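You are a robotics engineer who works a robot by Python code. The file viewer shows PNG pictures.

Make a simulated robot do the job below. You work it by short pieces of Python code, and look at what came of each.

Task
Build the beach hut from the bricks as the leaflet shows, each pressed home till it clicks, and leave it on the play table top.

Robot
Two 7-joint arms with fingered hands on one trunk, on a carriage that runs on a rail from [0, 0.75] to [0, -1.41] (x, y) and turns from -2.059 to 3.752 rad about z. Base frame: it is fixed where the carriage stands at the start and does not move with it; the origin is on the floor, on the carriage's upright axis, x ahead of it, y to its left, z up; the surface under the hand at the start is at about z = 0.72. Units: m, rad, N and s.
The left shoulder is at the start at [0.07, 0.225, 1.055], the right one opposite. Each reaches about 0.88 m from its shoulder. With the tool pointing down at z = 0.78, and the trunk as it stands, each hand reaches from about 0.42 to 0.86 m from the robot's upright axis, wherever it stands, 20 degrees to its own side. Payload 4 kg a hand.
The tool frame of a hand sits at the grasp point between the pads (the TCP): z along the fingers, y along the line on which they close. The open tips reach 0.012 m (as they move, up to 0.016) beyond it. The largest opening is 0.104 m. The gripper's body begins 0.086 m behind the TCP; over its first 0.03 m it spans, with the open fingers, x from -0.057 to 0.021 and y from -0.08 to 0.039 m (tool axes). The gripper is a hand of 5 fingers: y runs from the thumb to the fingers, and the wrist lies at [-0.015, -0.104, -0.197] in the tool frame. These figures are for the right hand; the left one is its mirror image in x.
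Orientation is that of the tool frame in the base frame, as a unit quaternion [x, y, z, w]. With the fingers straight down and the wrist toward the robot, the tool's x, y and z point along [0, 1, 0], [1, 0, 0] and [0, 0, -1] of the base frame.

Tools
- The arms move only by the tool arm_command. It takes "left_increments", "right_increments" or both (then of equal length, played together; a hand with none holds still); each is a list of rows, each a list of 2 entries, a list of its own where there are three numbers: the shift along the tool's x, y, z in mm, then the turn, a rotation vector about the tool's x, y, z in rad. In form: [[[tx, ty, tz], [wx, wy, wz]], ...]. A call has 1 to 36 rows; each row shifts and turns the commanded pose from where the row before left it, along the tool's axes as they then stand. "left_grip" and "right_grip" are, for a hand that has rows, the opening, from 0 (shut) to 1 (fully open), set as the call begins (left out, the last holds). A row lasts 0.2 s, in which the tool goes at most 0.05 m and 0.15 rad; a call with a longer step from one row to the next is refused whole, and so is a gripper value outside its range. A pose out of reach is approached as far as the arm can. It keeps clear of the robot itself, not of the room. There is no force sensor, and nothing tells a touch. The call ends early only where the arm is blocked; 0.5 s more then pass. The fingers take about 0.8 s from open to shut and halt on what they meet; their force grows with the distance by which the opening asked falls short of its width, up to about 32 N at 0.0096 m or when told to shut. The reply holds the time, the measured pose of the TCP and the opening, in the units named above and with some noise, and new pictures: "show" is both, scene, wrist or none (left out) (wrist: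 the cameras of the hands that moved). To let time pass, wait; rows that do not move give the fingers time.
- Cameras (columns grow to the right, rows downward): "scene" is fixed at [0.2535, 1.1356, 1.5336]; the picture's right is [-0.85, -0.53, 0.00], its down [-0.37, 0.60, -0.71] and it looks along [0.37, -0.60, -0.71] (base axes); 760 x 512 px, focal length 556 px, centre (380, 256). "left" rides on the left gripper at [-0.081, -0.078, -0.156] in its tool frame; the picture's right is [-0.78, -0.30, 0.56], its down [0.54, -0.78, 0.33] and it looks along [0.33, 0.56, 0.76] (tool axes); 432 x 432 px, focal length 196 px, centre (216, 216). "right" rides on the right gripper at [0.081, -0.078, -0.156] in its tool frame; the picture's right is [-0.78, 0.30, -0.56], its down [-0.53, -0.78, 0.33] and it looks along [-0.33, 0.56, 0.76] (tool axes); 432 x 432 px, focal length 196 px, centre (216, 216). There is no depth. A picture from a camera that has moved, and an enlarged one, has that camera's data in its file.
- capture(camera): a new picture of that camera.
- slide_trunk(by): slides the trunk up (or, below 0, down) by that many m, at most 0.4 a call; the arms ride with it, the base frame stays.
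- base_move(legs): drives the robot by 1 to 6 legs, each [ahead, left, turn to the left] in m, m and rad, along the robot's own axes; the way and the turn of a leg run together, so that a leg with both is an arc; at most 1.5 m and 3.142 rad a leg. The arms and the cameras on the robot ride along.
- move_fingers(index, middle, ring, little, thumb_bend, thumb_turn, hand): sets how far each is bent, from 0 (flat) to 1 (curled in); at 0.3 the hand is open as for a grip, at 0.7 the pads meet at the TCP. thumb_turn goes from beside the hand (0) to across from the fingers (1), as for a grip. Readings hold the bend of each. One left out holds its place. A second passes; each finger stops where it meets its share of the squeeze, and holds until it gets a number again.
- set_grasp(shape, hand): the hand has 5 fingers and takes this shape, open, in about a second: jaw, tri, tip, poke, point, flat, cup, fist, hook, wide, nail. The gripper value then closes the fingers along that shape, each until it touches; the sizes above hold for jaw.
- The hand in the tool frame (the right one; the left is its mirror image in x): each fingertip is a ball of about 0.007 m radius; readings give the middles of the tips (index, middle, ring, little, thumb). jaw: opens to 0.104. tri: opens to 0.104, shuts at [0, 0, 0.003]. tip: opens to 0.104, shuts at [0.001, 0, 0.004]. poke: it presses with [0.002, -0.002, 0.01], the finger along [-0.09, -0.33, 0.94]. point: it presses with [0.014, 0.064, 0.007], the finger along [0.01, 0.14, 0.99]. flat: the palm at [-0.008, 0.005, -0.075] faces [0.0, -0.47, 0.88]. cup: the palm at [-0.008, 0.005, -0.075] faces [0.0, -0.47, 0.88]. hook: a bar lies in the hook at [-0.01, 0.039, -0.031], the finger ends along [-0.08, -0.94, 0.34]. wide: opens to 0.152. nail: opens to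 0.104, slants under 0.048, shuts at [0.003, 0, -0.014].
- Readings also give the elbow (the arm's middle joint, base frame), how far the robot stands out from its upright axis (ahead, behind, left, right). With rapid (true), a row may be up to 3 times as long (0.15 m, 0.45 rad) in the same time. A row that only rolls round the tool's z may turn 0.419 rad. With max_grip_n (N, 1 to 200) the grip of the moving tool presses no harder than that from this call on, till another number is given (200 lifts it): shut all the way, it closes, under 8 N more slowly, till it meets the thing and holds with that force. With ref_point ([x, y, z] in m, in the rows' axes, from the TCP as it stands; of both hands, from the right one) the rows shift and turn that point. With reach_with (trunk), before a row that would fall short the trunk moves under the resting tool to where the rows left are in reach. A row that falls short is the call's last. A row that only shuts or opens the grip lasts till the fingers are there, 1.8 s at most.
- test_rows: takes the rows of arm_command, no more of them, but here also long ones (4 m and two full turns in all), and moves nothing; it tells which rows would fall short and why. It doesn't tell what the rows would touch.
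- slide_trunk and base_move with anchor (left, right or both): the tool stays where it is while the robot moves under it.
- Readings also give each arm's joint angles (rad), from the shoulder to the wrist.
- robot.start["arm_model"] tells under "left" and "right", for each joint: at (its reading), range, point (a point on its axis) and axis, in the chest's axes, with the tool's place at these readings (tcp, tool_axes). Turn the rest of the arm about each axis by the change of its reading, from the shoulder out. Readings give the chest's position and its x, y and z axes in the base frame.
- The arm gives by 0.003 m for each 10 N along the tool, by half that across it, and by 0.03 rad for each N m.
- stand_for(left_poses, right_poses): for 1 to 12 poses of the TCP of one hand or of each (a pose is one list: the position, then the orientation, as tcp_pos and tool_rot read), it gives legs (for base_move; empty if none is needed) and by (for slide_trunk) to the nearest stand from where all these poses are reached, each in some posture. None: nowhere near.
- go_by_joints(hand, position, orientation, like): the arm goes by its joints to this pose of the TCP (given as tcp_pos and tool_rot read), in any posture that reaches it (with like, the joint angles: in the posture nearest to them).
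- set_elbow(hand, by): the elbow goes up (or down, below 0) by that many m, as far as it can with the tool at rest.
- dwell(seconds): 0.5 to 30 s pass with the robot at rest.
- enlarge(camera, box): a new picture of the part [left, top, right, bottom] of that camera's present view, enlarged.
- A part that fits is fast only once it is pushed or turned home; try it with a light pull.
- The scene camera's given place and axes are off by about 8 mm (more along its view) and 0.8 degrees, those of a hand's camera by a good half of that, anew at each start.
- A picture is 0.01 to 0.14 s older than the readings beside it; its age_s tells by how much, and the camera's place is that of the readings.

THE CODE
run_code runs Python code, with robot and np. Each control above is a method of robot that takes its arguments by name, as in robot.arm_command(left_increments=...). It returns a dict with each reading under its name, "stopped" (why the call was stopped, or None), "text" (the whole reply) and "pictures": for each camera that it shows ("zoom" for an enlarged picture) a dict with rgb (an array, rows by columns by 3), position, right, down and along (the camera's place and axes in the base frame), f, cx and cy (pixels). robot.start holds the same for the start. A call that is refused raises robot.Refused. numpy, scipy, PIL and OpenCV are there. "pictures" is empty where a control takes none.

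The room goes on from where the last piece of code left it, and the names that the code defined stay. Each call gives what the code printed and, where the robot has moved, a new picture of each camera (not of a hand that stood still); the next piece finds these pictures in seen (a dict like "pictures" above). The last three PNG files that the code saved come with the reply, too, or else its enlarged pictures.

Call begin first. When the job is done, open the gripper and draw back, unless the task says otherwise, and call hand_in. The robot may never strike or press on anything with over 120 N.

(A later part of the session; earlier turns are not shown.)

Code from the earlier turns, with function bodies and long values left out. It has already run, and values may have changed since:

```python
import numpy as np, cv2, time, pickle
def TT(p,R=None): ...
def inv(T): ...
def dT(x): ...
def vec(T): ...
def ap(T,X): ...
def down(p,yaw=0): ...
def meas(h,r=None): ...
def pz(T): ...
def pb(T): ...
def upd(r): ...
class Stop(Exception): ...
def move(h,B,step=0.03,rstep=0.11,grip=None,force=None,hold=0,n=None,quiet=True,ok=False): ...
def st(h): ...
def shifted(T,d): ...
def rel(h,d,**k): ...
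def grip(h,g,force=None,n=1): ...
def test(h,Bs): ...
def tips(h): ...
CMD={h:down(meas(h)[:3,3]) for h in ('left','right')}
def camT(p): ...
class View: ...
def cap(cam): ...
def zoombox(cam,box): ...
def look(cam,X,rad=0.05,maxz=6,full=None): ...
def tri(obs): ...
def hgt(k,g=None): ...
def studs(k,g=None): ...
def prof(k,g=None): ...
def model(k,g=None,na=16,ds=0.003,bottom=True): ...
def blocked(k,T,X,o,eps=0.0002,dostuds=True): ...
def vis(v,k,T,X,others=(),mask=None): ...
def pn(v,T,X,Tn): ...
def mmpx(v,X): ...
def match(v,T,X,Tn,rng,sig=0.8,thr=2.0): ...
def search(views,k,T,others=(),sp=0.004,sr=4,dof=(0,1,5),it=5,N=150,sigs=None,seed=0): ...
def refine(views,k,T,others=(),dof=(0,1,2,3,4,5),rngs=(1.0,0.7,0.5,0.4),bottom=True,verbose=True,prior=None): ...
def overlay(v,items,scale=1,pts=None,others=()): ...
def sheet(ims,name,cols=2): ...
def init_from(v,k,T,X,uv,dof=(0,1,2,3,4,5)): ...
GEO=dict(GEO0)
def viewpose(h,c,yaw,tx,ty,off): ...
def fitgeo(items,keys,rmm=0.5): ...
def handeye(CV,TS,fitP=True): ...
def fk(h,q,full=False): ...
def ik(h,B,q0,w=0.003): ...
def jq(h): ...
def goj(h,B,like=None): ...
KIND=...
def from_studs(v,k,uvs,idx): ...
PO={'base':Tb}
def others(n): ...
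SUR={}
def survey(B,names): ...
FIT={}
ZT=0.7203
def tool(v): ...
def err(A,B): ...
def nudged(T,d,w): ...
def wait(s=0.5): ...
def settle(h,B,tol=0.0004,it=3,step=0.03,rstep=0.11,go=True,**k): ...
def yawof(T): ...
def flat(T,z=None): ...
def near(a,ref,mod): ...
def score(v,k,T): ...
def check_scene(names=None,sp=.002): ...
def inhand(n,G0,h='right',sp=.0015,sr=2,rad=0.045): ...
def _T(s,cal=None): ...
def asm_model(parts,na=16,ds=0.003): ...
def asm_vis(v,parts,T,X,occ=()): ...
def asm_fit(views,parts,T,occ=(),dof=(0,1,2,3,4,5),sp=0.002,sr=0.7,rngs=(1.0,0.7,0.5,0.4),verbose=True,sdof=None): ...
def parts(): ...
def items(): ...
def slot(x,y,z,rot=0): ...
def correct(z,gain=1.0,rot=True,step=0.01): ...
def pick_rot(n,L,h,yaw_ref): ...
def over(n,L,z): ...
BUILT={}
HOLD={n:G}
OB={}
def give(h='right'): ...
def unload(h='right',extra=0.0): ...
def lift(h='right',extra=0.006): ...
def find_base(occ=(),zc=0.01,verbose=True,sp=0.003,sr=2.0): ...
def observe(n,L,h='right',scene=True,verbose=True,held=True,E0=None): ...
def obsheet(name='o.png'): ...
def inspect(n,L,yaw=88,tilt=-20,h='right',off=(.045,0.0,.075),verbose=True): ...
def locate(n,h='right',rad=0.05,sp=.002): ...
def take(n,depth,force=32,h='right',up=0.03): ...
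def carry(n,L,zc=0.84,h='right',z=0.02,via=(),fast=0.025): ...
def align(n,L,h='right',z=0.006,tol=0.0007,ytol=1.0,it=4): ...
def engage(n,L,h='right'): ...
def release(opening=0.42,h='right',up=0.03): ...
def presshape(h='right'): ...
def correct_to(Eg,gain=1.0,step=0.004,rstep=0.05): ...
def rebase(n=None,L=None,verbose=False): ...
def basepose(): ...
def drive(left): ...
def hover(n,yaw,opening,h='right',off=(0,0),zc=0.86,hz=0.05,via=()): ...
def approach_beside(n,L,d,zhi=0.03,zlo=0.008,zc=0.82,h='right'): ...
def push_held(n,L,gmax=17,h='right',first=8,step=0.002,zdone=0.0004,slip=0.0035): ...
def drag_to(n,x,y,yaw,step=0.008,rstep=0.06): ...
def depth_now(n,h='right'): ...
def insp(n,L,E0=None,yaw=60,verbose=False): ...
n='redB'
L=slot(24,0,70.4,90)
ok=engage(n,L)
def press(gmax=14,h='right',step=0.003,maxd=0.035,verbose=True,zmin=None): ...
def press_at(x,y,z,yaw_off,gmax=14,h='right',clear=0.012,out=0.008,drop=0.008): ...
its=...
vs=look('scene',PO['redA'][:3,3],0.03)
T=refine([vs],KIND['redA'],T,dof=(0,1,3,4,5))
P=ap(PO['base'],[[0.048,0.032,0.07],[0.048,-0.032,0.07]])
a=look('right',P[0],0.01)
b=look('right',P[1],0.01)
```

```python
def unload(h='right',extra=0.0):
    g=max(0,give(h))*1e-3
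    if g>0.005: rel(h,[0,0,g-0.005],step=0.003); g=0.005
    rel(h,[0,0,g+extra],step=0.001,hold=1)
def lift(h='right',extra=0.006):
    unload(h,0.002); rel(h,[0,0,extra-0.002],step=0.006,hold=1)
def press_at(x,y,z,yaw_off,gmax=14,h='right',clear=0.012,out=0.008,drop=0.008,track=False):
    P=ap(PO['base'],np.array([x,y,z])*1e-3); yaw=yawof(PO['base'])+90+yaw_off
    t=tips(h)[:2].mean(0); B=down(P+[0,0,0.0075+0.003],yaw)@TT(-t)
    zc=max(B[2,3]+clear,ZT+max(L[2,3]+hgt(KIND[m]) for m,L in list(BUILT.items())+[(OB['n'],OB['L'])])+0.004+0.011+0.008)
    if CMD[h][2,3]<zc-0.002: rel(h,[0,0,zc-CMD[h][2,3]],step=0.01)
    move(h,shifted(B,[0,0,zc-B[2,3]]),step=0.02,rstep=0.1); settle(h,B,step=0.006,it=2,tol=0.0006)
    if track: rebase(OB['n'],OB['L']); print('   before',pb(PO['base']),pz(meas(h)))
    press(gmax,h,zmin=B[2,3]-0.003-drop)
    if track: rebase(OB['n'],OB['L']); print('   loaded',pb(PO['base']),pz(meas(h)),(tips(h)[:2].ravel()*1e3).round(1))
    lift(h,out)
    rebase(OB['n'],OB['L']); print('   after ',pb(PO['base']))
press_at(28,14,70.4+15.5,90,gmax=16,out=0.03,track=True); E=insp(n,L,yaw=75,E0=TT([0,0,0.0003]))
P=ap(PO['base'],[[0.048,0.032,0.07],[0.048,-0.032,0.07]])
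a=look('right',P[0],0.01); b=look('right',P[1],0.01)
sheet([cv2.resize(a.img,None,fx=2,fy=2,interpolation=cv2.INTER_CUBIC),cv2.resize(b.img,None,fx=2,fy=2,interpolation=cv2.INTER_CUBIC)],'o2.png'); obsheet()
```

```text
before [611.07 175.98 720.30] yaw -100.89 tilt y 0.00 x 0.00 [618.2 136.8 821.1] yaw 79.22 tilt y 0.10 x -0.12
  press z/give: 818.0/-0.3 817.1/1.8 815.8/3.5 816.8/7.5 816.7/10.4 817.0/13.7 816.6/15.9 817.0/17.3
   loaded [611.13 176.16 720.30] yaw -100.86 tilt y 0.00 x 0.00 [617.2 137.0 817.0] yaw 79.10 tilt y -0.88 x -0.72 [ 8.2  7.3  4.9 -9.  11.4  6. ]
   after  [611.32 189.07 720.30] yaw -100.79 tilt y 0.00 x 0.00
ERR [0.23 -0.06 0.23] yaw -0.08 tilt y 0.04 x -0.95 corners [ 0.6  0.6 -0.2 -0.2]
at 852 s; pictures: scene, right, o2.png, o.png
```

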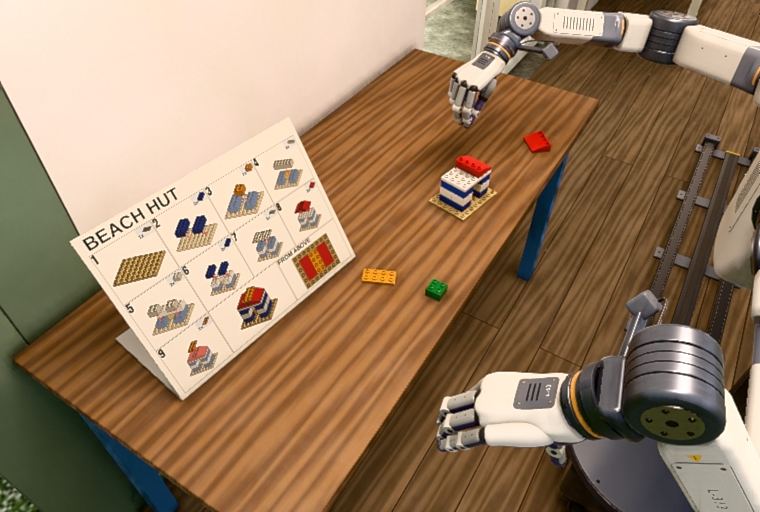

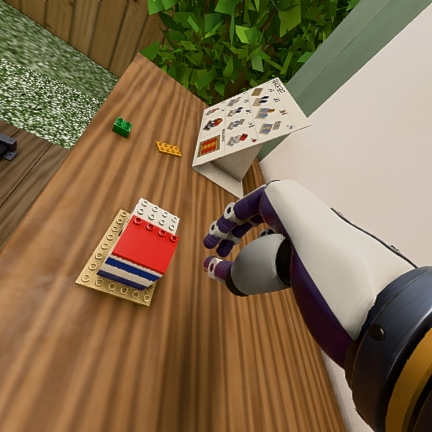

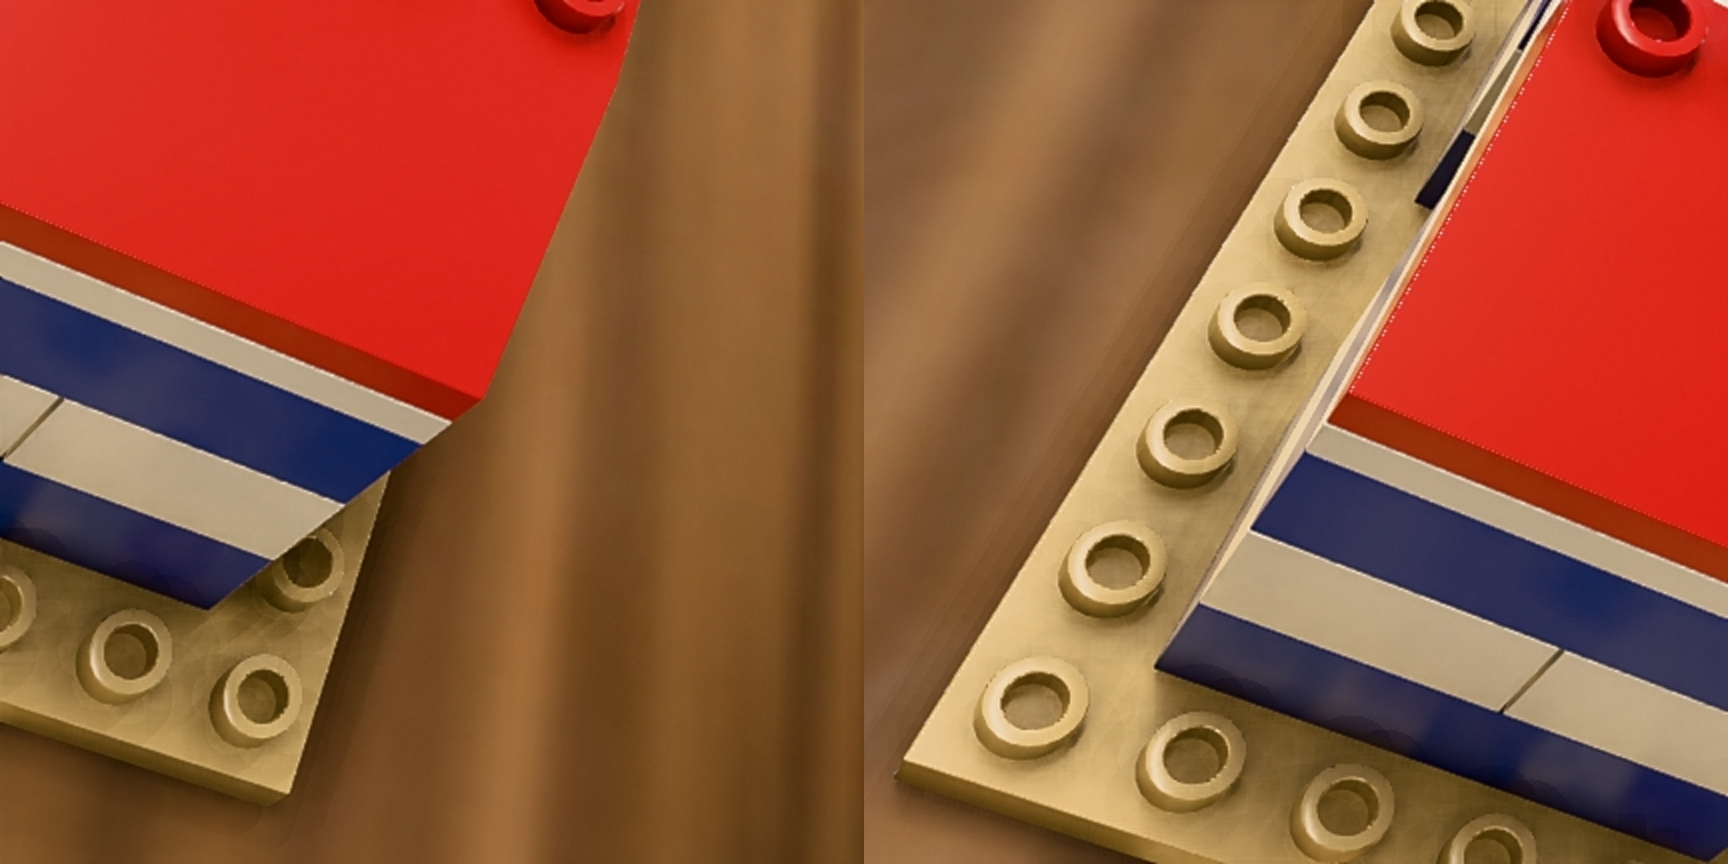

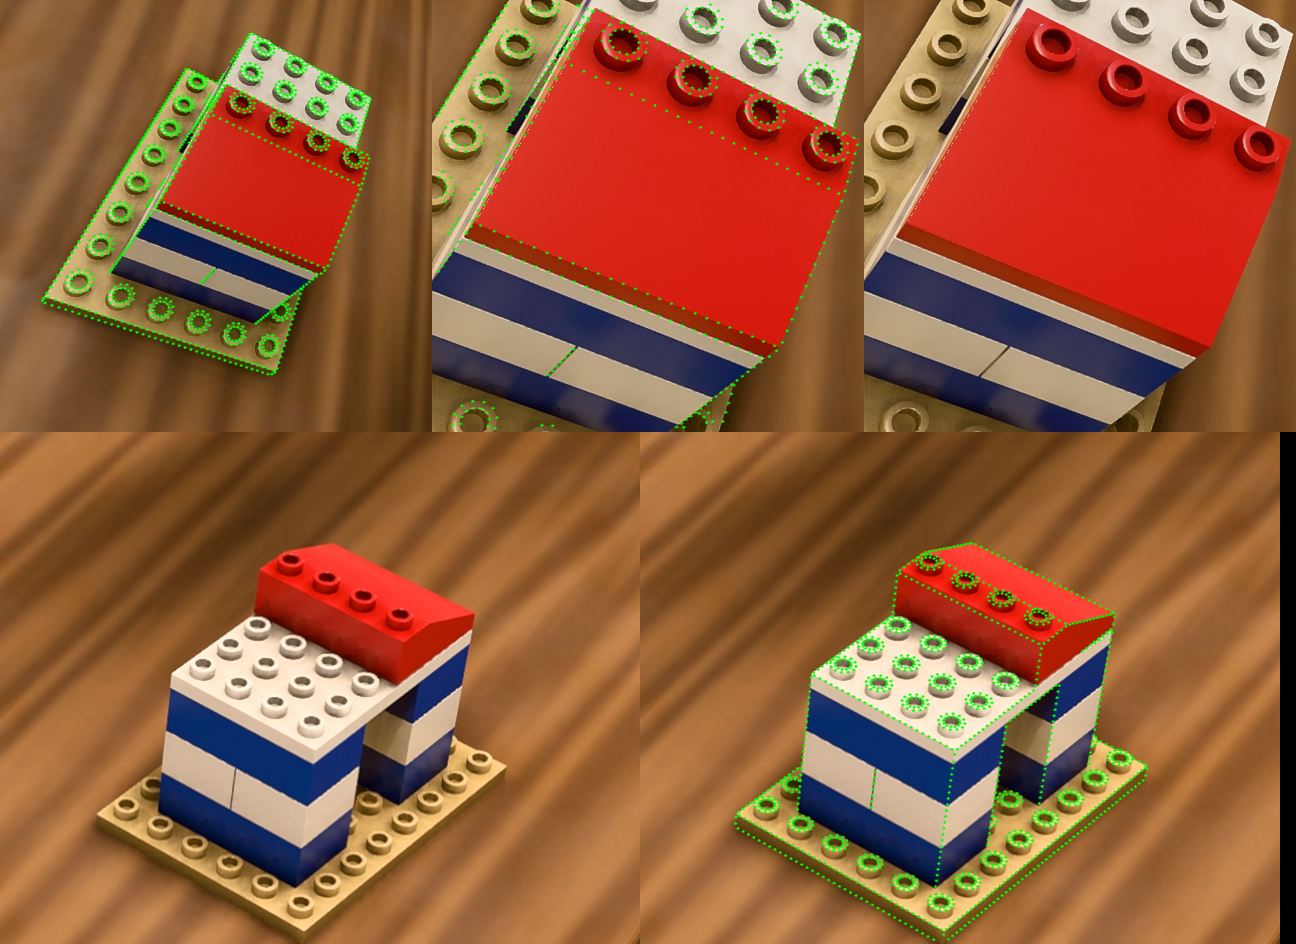

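```python
BUILT[n]=L
n='redA'
hover(n,-48,0.73,zc=0.87,off=(0.0055,0),via=[down([0.58,0.0,0.89],10)]); print(jq('right')); take(n,0.0135,force=14,up=0.04)
```

```text
right cmd [542.9 -102.8 770.3] yaw -47.61 tilt y 0.00 x 0.00 | meas [543.3 -101.0 769.4] yaw -47.18 tilt y 0.06 x 0.15 gap 0.0748 t 859.3
  asm [545.56 -99.59 720.61] yaw 132.37 tilt y 0.00 x 0.00 | right 228/269 med 0.32
  in tool [2.77 -0.05 49.96] yaw -89.59 tilt y -0.10 x -179.94
  asm [545.61 -99.27 720.06] yaw 132.31 tilt y 0.00 x 0.00 | right 234/269 med 0.31
  in tool [5.38 0.34 48.75] yaw -90.06 tilt y -0.20 x -179.83
[ 1.508  1.011 -1.78   1.958  0.812 -1.517  1.892]
  asm [546.55 -99.49 720.14] yaw 132.27 tilt y 0.00 x 0.00 | right 192/269 med 0.41
  before [5.59 0.14 13.42] yaw -90.04 tilt y -0.14 x 179.66 give -1.8
right cmd [541.0 -104.6 775.1] yaw -47.97 tilt y -0.30 x -0.23 | meas [540.7 -104.3 774.4] yaw -47.69 tilt y -0.02 x -0.25 gap 0.0568 t 866.1
  tips [  7.8  35.3   4.2  -8.9  36.5   3.8  -0.7 -38.5   3.1]
  fit (4, 3, 's') [544.07 -98.51 760.46] yaw 133.22 tilt y 0.33 x 0.11 | right 202/264 med 0.42
in tool [4.91 -1.79 13.67] yaw -90.94 tilt y -0.54 x 179.80
at 866 s; pictures: scene, right, o.png
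```

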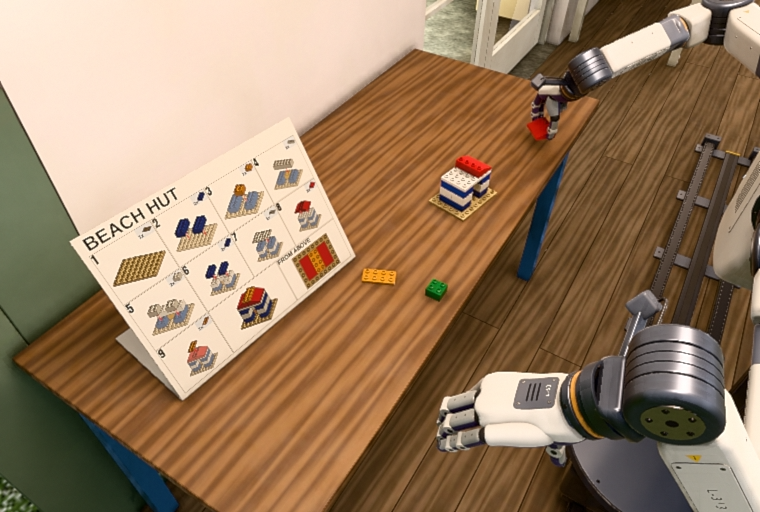

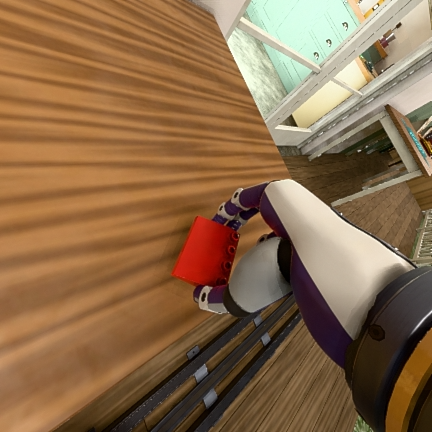

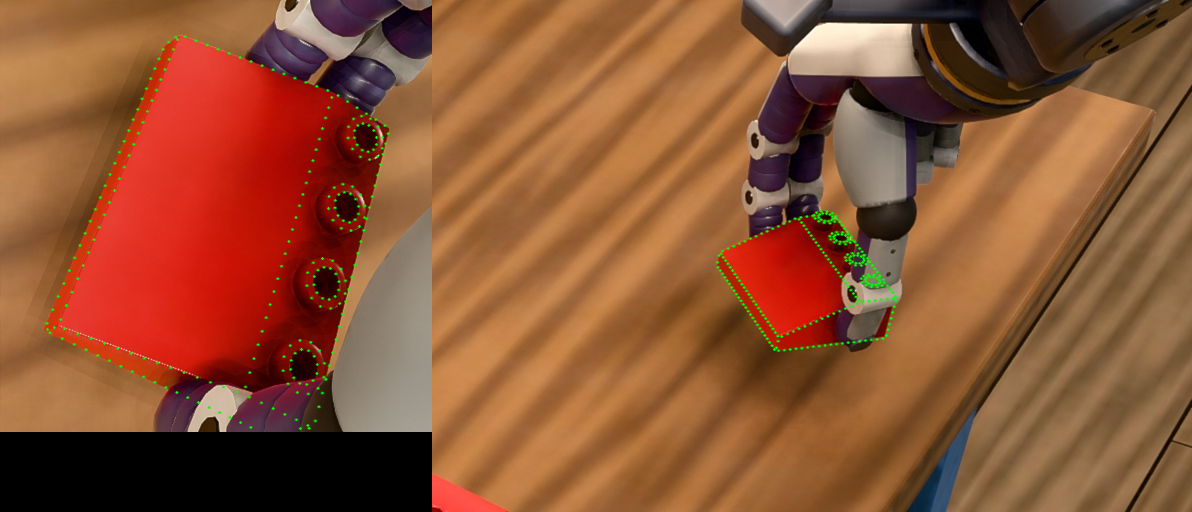

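```python
s=open('lib1.py').read(); print(s[:7000])
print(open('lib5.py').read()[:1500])
st('right'); print(pb(HOLD['redA']), pb(PO['base']), {m:pb(L) for m,L in BUILT.items()}, KIND, GEO)
vs=cap('scene'); vr=cap('right')
sheet([vs,vr],'o.png',2)
```

```text
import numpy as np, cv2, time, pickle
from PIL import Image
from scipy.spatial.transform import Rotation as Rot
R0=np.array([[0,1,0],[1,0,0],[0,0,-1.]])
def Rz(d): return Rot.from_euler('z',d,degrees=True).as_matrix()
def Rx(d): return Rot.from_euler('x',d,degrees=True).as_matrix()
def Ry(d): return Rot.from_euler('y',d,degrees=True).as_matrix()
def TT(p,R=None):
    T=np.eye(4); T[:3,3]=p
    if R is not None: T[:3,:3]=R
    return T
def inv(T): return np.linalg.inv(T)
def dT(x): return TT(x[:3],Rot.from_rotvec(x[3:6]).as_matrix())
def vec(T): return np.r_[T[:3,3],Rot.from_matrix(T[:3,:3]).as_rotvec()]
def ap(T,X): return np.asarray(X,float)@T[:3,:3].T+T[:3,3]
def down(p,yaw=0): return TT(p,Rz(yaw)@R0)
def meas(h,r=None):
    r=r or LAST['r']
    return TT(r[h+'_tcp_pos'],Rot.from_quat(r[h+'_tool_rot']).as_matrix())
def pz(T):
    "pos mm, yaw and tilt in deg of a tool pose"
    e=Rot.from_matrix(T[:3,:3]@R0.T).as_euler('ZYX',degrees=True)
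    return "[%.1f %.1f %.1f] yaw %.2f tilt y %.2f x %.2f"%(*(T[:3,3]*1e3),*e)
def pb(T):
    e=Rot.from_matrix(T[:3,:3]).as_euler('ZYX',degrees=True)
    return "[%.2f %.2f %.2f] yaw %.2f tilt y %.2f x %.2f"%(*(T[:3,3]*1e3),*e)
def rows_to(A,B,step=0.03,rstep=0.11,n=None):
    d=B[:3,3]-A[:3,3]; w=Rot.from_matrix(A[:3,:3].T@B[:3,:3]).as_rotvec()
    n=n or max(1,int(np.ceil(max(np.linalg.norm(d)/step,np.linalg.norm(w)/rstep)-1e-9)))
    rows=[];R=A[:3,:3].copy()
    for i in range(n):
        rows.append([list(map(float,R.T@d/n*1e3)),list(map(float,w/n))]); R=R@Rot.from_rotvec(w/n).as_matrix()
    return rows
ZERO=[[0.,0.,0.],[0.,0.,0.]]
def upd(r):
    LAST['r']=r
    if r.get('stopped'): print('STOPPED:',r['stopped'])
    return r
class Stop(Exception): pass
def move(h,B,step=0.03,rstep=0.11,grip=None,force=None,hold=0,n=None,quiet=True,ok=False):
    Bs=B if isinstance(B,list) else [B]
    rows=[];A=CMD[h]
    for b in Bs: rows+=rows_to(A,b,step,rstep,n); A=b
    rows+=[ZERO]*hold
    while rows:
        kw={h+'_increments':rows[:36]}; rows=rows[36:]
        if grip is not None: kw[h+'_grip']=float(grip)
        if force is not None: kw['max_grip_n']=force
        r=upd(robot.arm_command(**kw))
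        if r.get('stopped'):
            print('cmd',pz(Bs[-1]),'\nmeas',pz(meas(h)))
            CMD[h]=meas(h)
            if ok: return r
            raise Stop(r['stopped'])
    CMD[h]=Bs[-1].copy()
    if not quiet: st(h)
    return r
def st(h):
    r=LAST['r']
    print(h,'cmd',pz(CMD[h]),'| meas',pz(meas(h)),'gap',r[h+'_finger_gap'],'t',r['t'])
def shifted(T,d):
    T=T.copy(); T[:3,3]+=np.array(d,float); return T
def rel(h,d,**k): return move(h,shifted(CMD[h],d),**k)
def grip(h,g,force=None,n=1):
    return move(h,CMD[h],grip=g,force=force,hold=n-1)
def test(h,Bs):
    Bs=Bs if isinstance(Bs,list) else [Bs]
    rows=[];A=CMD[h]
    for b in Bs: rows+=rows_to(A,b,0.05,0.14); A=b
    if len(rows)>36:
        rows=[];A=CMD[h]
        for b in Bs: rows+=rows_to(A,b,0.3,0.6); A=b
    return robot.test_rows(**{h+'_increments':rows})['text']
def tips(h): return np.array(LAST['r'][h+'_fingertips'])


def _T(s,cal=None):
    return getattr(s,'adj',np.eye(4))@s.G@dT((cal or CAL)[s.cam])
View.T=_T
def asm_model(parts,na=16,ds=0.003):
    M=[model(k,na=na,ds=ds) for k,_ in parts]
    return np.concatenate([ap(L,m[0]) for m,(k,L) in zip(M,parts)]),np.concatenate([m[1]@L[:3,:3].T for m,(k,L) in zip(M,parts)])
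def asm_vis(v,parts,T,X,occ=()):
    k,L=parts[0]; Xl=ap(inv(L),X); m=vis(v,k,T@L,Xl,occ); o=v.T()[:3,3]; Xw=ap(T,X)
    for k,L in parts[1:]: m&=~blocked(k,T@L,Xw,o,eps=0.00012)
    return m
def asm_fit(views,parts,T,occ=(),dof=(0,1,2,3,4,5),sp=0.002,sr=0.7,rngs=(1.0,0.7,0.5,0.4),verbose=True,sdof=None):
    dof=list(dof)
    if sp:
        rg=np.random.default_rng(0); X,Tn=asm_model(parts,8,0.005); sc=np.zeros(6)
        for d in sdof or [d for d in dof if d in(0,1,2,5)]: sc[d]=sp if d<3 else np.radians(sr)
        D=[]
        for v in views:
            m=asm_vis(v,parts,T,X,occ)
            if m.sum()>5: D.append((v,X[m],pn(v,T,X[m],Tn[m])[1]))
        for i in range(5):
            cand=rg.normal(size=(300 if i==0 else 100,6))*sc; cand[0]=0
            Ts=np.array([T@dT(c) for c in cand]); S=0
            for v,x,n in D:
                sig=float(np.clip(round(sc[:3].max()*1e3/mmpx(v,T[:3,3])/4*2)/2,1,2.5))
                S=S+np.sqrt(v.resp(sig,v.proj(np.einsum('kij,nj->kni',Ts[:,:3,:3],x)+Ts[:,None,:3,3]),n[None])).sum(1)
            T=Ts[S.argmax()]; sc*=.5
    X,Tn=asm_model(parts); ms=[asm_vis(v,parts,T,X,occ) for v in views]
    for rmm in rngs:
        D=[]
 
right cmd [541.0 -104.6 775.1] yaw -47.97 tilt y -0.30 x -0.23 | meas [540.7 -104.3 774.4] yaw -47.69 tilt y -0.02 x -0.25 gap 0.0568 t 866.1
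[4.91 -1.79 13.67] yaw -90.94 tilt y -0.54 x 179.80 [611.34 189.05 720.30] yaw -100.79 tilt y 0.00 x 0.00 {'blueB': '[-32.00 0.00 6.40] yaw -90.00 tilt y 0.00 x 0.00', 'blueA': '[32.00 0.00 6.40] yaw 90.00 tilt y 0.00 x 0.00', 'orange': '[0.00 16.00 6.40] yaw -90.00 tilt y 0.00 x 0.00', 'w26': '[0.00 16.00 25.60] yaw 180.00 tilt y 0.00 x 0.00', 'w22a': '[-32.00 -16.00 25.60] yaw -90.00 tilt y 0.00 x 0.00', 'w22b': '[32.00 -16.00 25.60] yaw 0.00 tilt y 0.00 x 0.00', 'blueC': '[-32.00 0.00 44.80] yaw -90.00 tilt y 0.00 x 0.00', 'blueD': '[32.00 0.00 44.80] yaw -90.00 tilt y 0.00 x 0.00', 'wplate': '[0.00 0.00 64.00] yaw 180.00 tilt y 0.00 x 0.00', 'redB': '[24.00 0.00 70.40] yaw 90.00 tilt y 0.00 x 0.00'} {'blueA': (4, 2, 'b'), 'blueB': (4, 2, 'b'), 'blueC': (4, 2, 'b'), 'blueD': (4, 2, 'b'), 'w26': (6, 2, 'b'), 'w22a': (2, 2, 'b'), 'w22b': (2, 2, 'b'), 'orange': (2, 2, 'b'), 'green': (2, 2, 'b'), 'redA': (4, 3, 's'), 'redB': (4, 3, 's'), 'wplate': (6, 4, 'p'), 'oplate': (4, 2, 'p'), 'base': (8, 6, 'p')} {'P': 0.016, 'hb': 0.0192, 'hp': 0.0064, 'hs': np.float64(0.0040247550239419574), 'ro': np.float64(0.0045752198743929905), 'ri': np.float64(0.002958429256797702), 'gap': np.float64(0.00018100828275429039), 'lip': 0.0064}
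at 866 s; pictures: o.png
```

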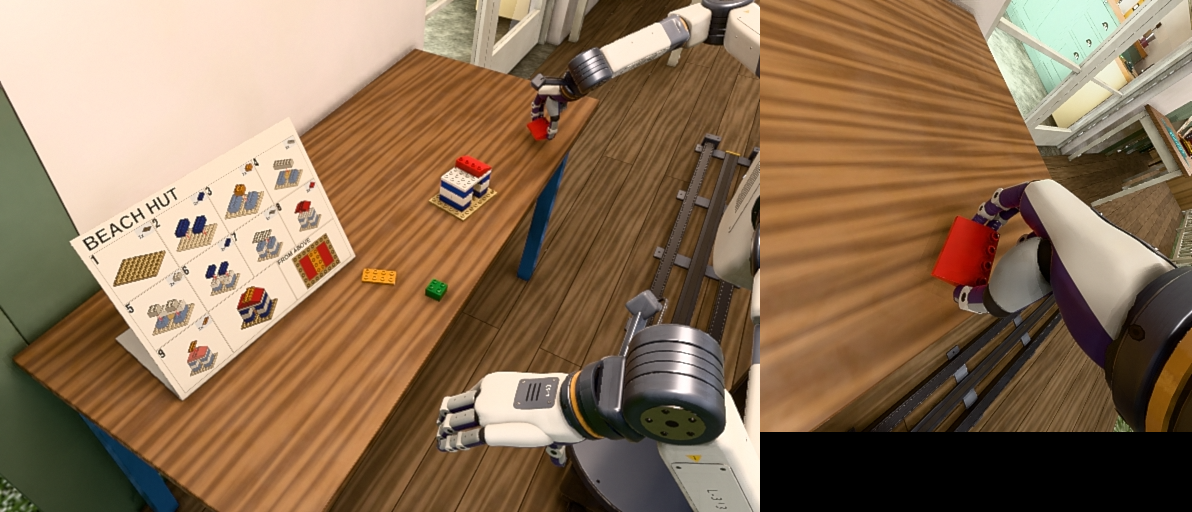

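```python
n='redA'; L=slot(-24,0,70.4,-90)
print((tips('right')*1e3).round(1))
B=over(n,L,0.0); print(pz(B))
print('tips in plate frame', (ap(inv(PO['base'])@B,tips('right'))*1e3).round(1))
Lo=TT([-0.003,0,0])@L
E=carry(n,Lo,z=0.035,zc=0.875); obsheet()
```

```text
[[  7.8  35.3   4.2]
 [ -8.9  36.5   3.8]
 [-25.1  -4.2 -66.4]
 [-37.5  -5.3 -69.5]
 [ -0.7 -38.5   3.1]]
[616.7 207.5 804.4] yaw -11.73 tilt y 0.54 x -0.21
tips in plate frame [[-26.3  37.2  79.5]
 [ -9.6  38.1  80. ]
 [  5.7  -2.1 150.6]
 [ 18.1  -3.4 153.8]
 [-19.  -36.7  81.3]]
right cmd [617.3 210.4 839.4] yaw -11.73 tilt y 0.54 x -0.21 | meas [616.1 211.4 840.4] yaw -11.61 tilt y 0.25 x 0.06 gap 0.0559 t 872.3
  q [ 1.621  0.29  -1.682  1.573  0.976 -1.436  1.56 ]
  scene base [611.41 188.97 720.30] yaw -100.78 tilt y 0.00 x 0.00 frac 0.79
  asm [610.51 189.15 721.76] yaw -100.87 tilt y 0.00 x 0.00 | right 978/1253 med 0.24; right 450/563 med 0.24
  fit (4, 3, 's') [617.82 217.24 827.00] yaw 170.00 tilt y -0.34 x -2.09 | right 185/269 med 0.52; scene 187/257 med 0.33
  hand only [-1.32 -1.52 35.57] yaw 0.81 tilt y -0.03 x -1.27
ERR [-1.00 -1.97 36.30] yaw 0.77 tilt y -0.34 x -2.09 corners [37.  37.4 35.6 35.2] | hold [5.72 -2.05 12.91] yaw -91.76 tilt y 0.03 x 178.01
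at 872 s; pictures: scene, right, o.png
```

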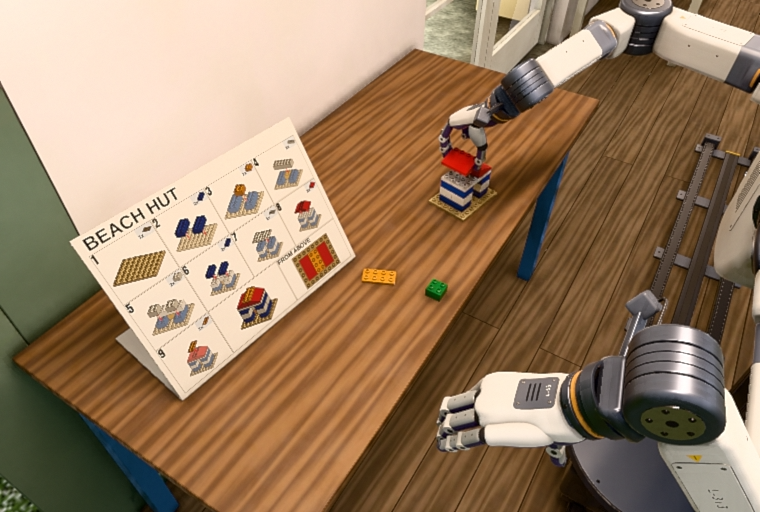

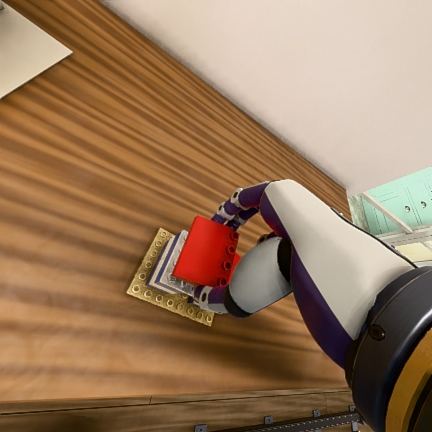

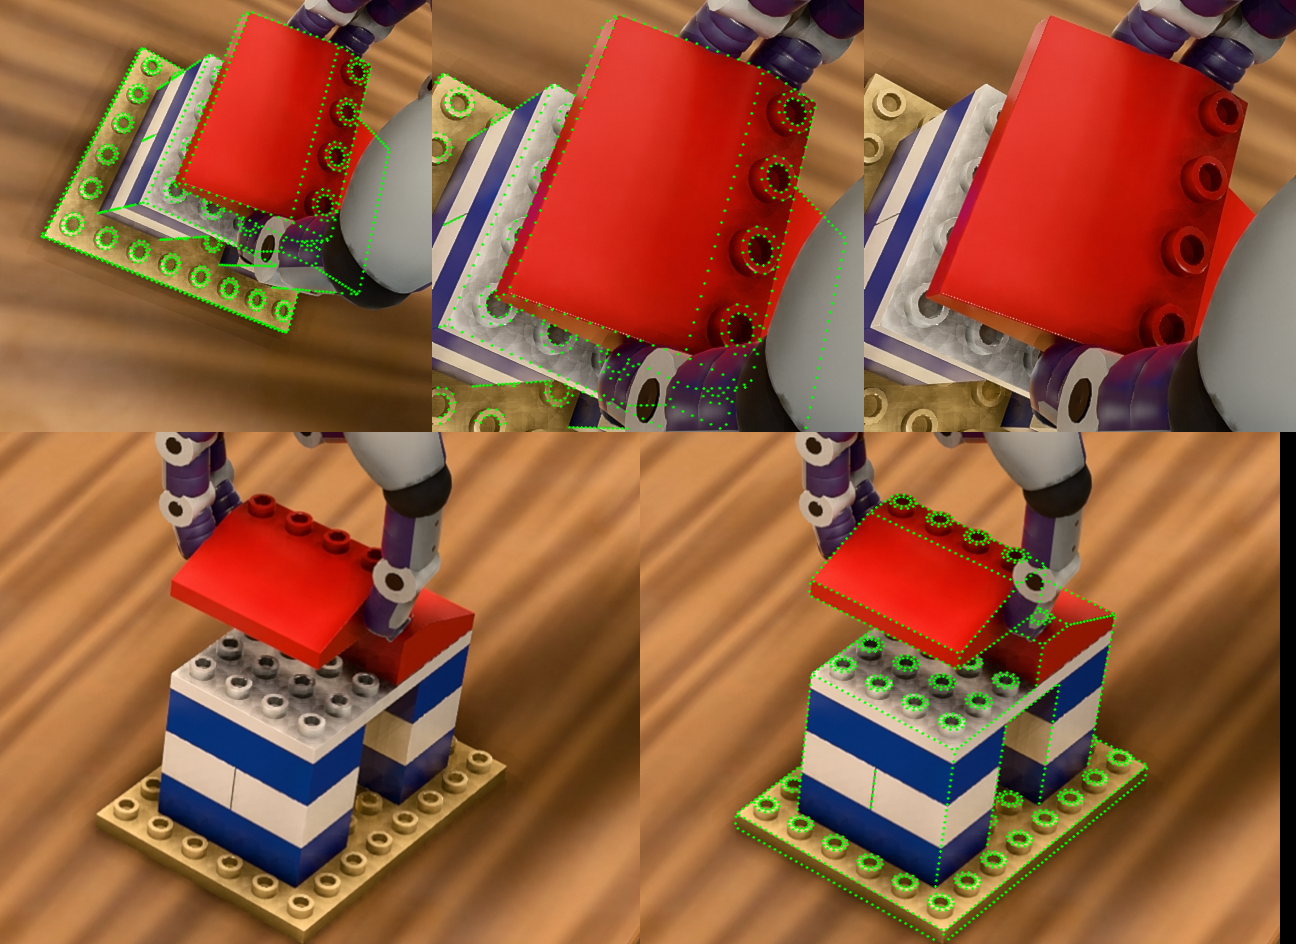

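```python
k=KIND[n]; vb,vs=OB['vb'],OB['vs']; occ=OB['occ']; T0=OB['Tn']
res=[]
for seed in range(5):
    T=search([vb,vs],k,T0,occ,sp=.001,sr=1.5,dof=(0,1,2,3,4,5),N=250,it=5,seed=seed)
    T=refine([vb,vs],k,T,occ,verbose=True); res.append(T); print('    E',pb(inv(PO['base']@Lo)@T),'hold',pb(inv(OB['adj']@tool(vb))@T))
sheet([overlay(vb,[(k,res[0])],2),cv2.resize(vb.img,None,fx=2,fy=2,interpolation=cv2.INTER_CUBIC)],'o.png',2)
```

```text
fit (4, 3, 's') [617.81 217.24 827.01] yaw 169.99 tilt y -0.35 x -2.08 | right 185/269 med 0.52; scene 187/256 med 0.33
    E [-1.00 -1.97 36.31] yaw 0.77 tilt y -0.35 x -2.08 hold [5.72 -2.06 12.90] yaw -91.76 tilt y 0.03 x 178.02
  fit (4, 3, 's') [617.82 217.24 827.00] yaw 170.00 tilt y -0.34 x -2.09 | right 185/269 med 0.52; scene 187/257 med 0.33
    E [-1.00 -1.97 36.30] yaw 0.77 tilt y -0.34 x -2.09 hold [5.72 -2.05 12.91] yaw -91.76 tilt y 0.03 x 178.01
  fit (4, 3, 's') [617.82 217.24 827.00] yaw 170.00 tilt y -0.34 x -2.09 | right 185/269 med 0.52; scene 187/257 med 0.33
    E [-1.00 -1.97 36.30] yaw 0.77 tilt y -0.34 x -2.09 hold [5.72 -2.05 12.91] yaw -91.76 tilt y 0.03 x 178.01
  fit (4, 3, 's') [617.82 217.24 827.00] yaw 170.00 tilt y -0.34 x -2.09 | right 185/269 med 0.52; scene 187/257 med 0.33
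    E [-1.00 -1.97 36.30] yaw 0.77 tilt y -0.34 x -2.09 hold [5.72 -2.05 12.91] yaw -91.76 tilt y 0.03 x 178.01
  fit (4, 3, 's') [617.81 217.24 827.01] yaw 169.99 tilt y -0.35 x -2.08 | right 185/269 med 0.52; scene 187/256 med 0.33
    E [-1.00 -1.97 36.31] yaw 0.77 tilt y -0.35 x -2.08 hold [5.72 -2.06 12.90] yaw -91.76 tilt y 0.03 x 178.02
at 872 s; pictures: o.png
```

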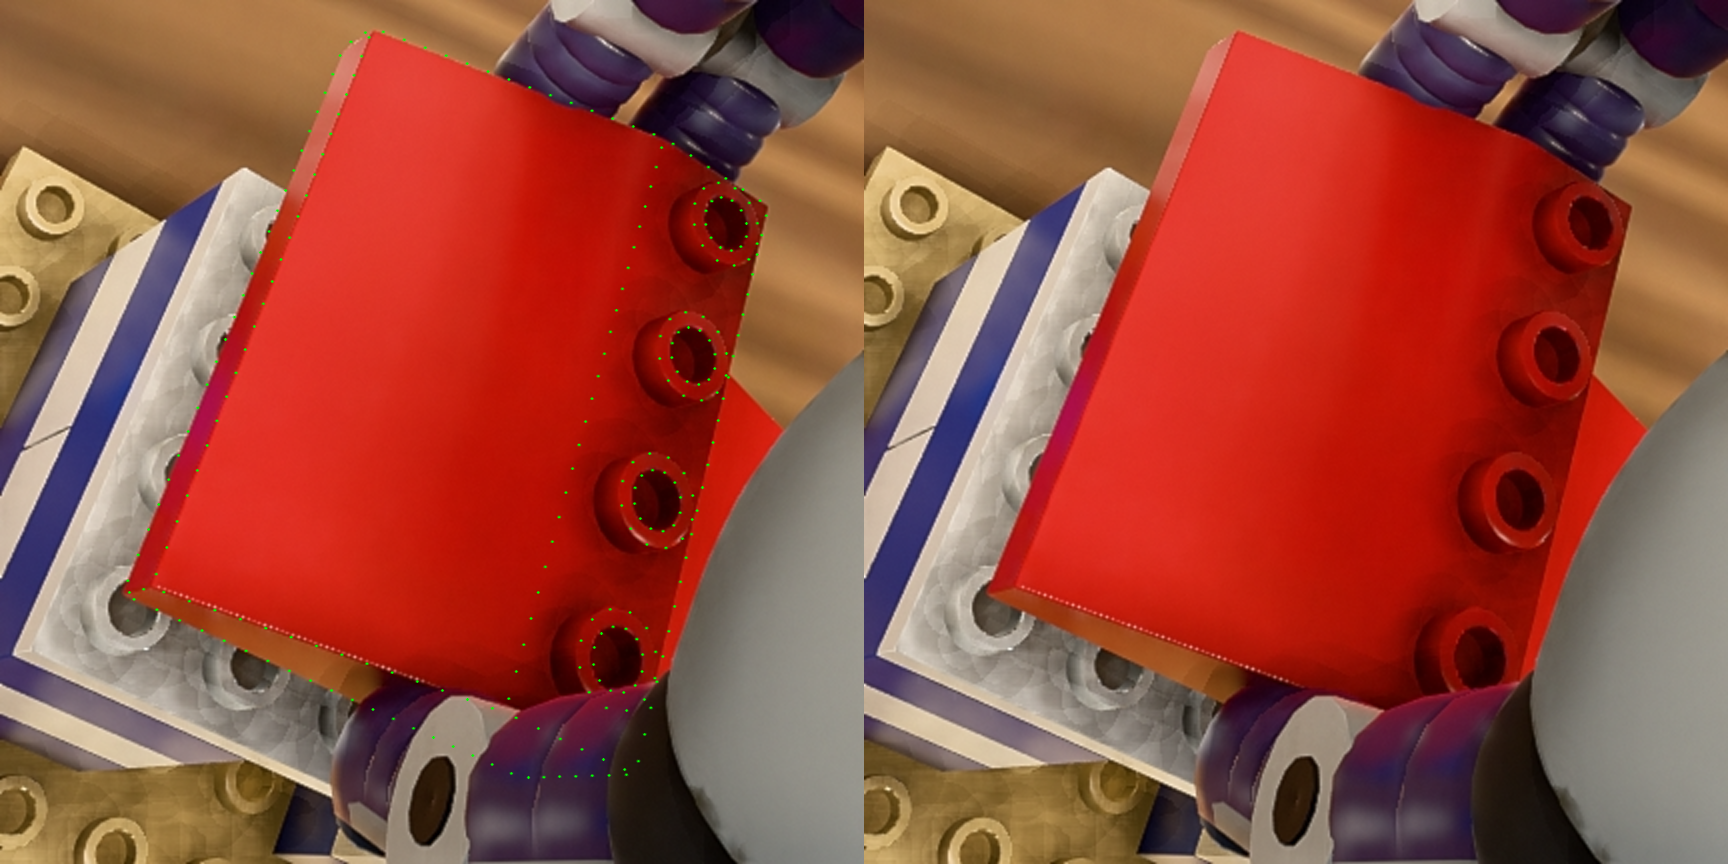

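```python
lip0=GEO['lip']
for lip in (0.005,0.0056,0.0060,0.0064,0.0068,0.0072,0.008):
    GEO['lip']=lip; print(lip)
    T=refine([vb,vs],k,res[0],occ,verbose=True); print('    E',pb(inv(PO['base']@Lo)@T))
    T=refine([vb],k,res[0],occ,verbose=True); print('    E',pb(inv(PO['base']@Lo)@T))
GEO['lip']=lip0
```

```text
0.005
  fit (4, 3, 's') [617.78 217.60 827.33] yaw 169.65 tilt y -0.49 x -2.16 | right 156/269 med 0.42; scene 166/257 med 0.41
    E [-0.90 -2.32 36.63] yaw 0.43 tilt y -0.49 x -2.16
  fit (4, 3, 's') [618.26 216.75 826.23] yaw 170.09 tilt y 0.24 x -1.83 | right 159/269 med 0.43
    E [-1.53 -1.57 35.53] yaw 0.86 tilt y 0.24 x -1.83
0.0056
  fit (4, 3, 's') [617.90 217.17 826.93] yaw 169.95 tilt y -0.35 x -2.23 | right 170/269 med 0.63; scene 161/256 med 0.42
    E [-1.10 -1.92 36.23] yaw 0.72 tilt y -0.35 x -2.23
  fit (4, 3, 's') [618.37 216.61 826.00] yaw 170.26 tilt y 0.44 x -2.01 | right 185/269 med 0.44
    E [-1.67 -1.45 35.30] yaw 1.04 tilt y 0.44 x -2.01
0.006
  fit (4, 3, 's') [617.83 217.21 826.99] yaw 170.01 tilt y -0.42 x -2.31 | right 173/269 med 0.53; scene 182/256 med 0.47
    E [-1.02 -1.94 36.29] yaw 0.78 tilt y -0.42 x -2.31
  fit (4, 3, 's') [618.21 216.67 826.12] yaw 170.15 tilt y 0.20 x -1.66 | right 191/269 med 0.35
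    E [-1.50 -1.48 35.42] yaw 0.93 tilt y 0.20 x -1.66
0.0064
  fit (4, 3, 's') [617.82 217.24 827.00] yaw 170.00 tilt y -0.34 x -2.09 | right 185/269 med 0.52; scene 187/257 med 0.33
    E [-1.00 -1.97 36.30] yaw 0.77 tilt y -0.34 x -2.09
  fit (4, 3, 's') [618.04 216.74 826.27] yaw 170.04 tilt y -0.03 x -1.27 | right 195/269 med 0.38
    E [-1.32 -1.52 35.57] yaw 0.81 tilt y -0.03 x -1.27
0.0068
  fit (4, 3, 's') [617.79 217.12 826.88] yaw 169.88 tilt y -0.35 x -1.43 | right 193/269 med 0.49; scene 187/258 med 0.43
    E [-1.00 -1.85 36.18] yaw 0.66 tilt y -0.35 x -1.43
  fit (4, 3, 's') [617.94 216.76 826.35] yaw 169.94 tilt y -0.18 x -0.91 | right 196/269 med 0.42
    E [-1.21 -1.52 35.65] yaw 0.72 tilt y -0.18 x -0.91
0.0072
  fit (4, 3, 's') [617.74 216.97 826.78] yaw 169.74 tilt y -0.42 x -0.71 | right 188/269 med 0.52; scene 163/258 med 0.52
    E [-0.98 -1.69 36.08] yaw 0.51 tilt y -0.42 x -0.71
  fit (4, 3, 's') [617.84 216.76 826.43] yaw 169.80 tilt y -0.33 x -0.54 | right 196/269 med 0.50
    E [-1.12 -1.51 35.73] yaw 0.58 tilt y -0.33 x -0.54
0.008
  fit (4, 3, 's') [617.57 217.82 827.61] yaw 169.53 tilt y -0.74 x -1.83 | right 163/269 med 0.46; scene 156/257 med 0.56
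    E [-0.66 -2.49 36.91] yaw 0.30 tilt y -0.74 x -1.83
  fit (4, 3, 's') [617.95 216.77 826.40] yaw 169.91 tilt y -0.14 x -0.94 | right 166/269 med 0.48
    E [-1.22 -1.54 35.70] yaw 0.68 tilt y -0.14 x -0.94
at 872 s; pictures: none, as the robot has not moved
```

```python
GEO['lip']=0.0066
correct(0.026,gain=0.8); observe(n,Lo,verbose=False)
correct(0.016,gain=0.6,step=0.005); observe(n,Lo,verbose=False); print('give',give('right'))
correct(0.008,gain=0.6,step=0.005); E=observe(n,Lo,verbose=False); print('give',give('right'))
obsheet()
```

```text
ERR [-0.55 -0.19 25.16] yaw -1.54 tilt y -0.25 x 0.25 corners [24.9 25.2 25.4 25.1] | hold [5.98 -1.96 13.18] yaw -89.98 tilt y -0.14 x 178.51
ERR [-0.73 0.15 16.37] yaw 0.22 tilt y -0.03 x 0.40 corners [16.2 16.2 16.6 16.5] | hold [5.31 -2.02 13.25] yaw -90.79 tilt y -0.03 x 178.95
give 0.8123512086349871
ERR [0.28 0.44 8.07] yaw 0.19 tilt y -0.10 x 0.49 corners [7.8 7.9 8.3 8.2] | hold [5.25 -2.02 13.22] yaw -90.74 tilt y -0.07 x 179.16
give -0.28810287589142725
at 877 s; pictures: scene, right, o.png
```

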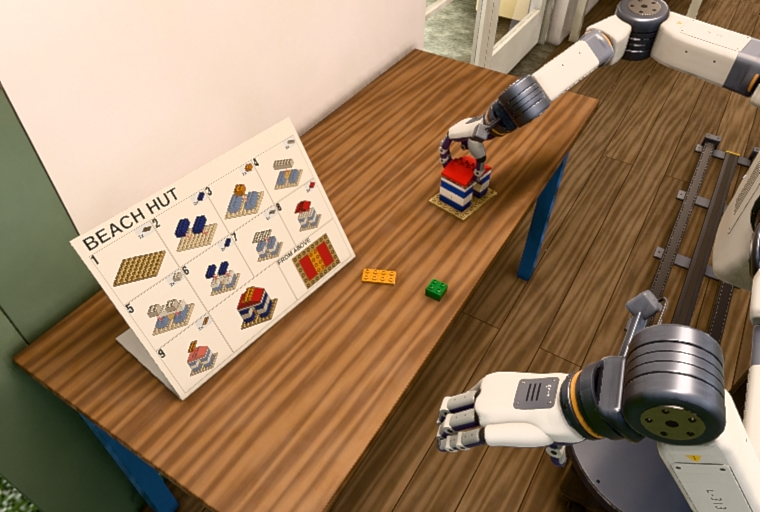

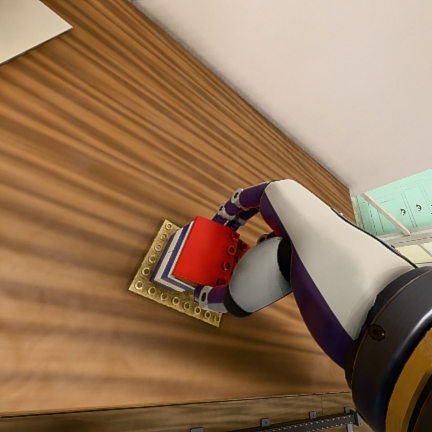

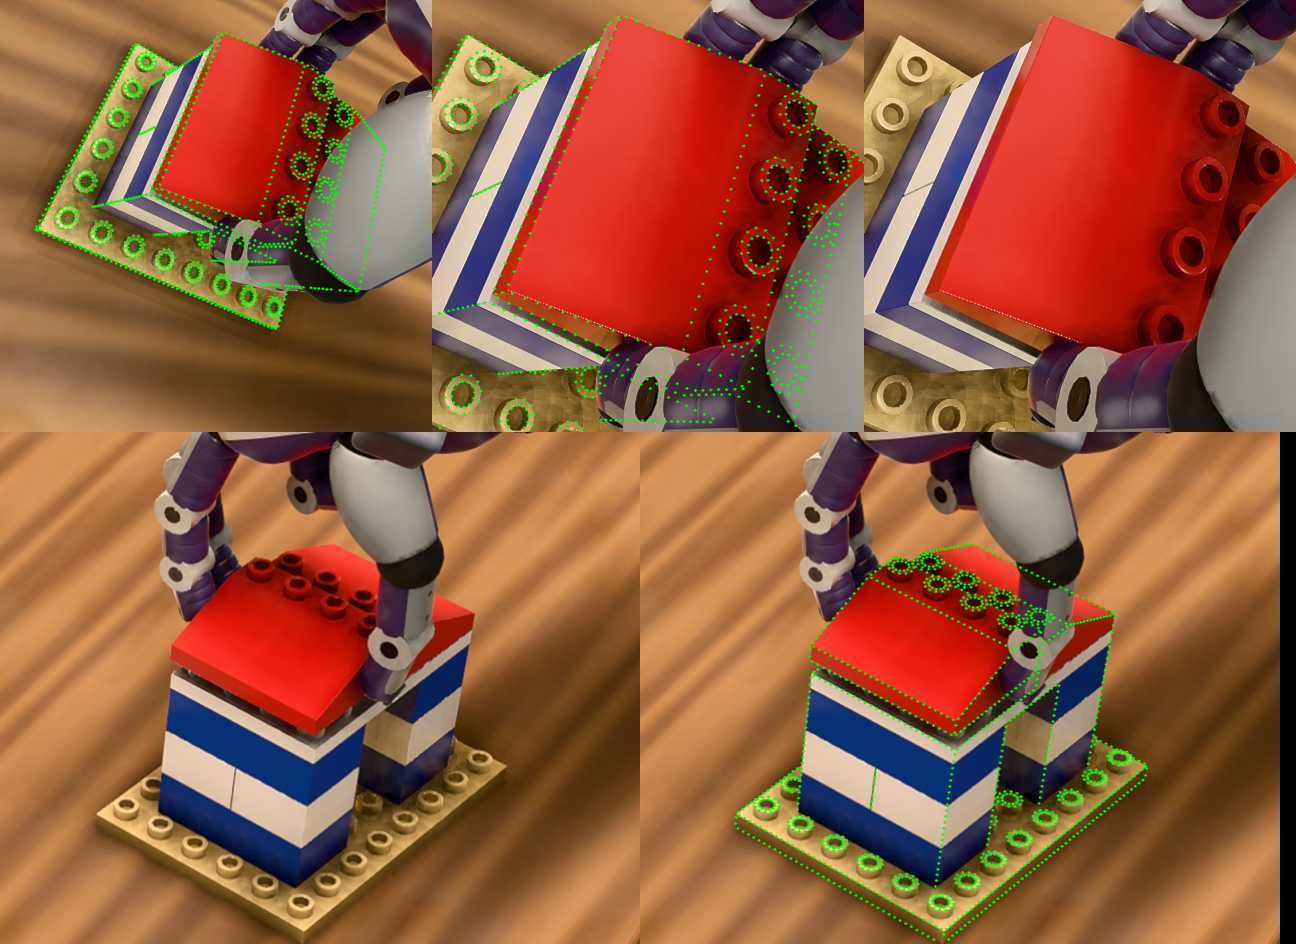

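```python
OB['L']=L; ok=False
for i in range(4):
    correct(0.0058,gain=0.8 if i==0 else 0.6,step=0.002); E=observe(n,L,verbose=False)
    if np.linalg.norm(E[:2,3])<0.0006 and abs(yawof(E))<1.0 and abs(E[2,3]-0.0058)<0.0015: ok=True; break
print(ok)
if ok:
    ok=engage(n,L); print(ok)
obsheet()
```

```text
ERR [0.49 -1.31 6.39] yaw -0.38 tilt y -0.17 x -0.24 corners [6.4 6.6 6.4 6.2] | hold [5.42 -2.20 12.86] yaw -90.66 tilt y 0.21 x 178.97
ERR [-0.40 -0.29 5.28] yaw 0.14 tilt y 0.24 x 0.08 corners [5.4 5.1 5.2 5.4] | hold [5.38 -2.13 12.98] yaw -90.67 tilt y 0.10 x 178.95
True
ERR [0.14 -0.11 3.76] yaw -0.02 tilt y 0.00 x -0.95 corners [4.2 4.2 3.4 3.4] | hold [5.39 -2.35 12.34] yaw -91.93 tilt y 0.44 x 178.01
  give 3.4
True
at 881 s; pictures: scene, right, o.png
```

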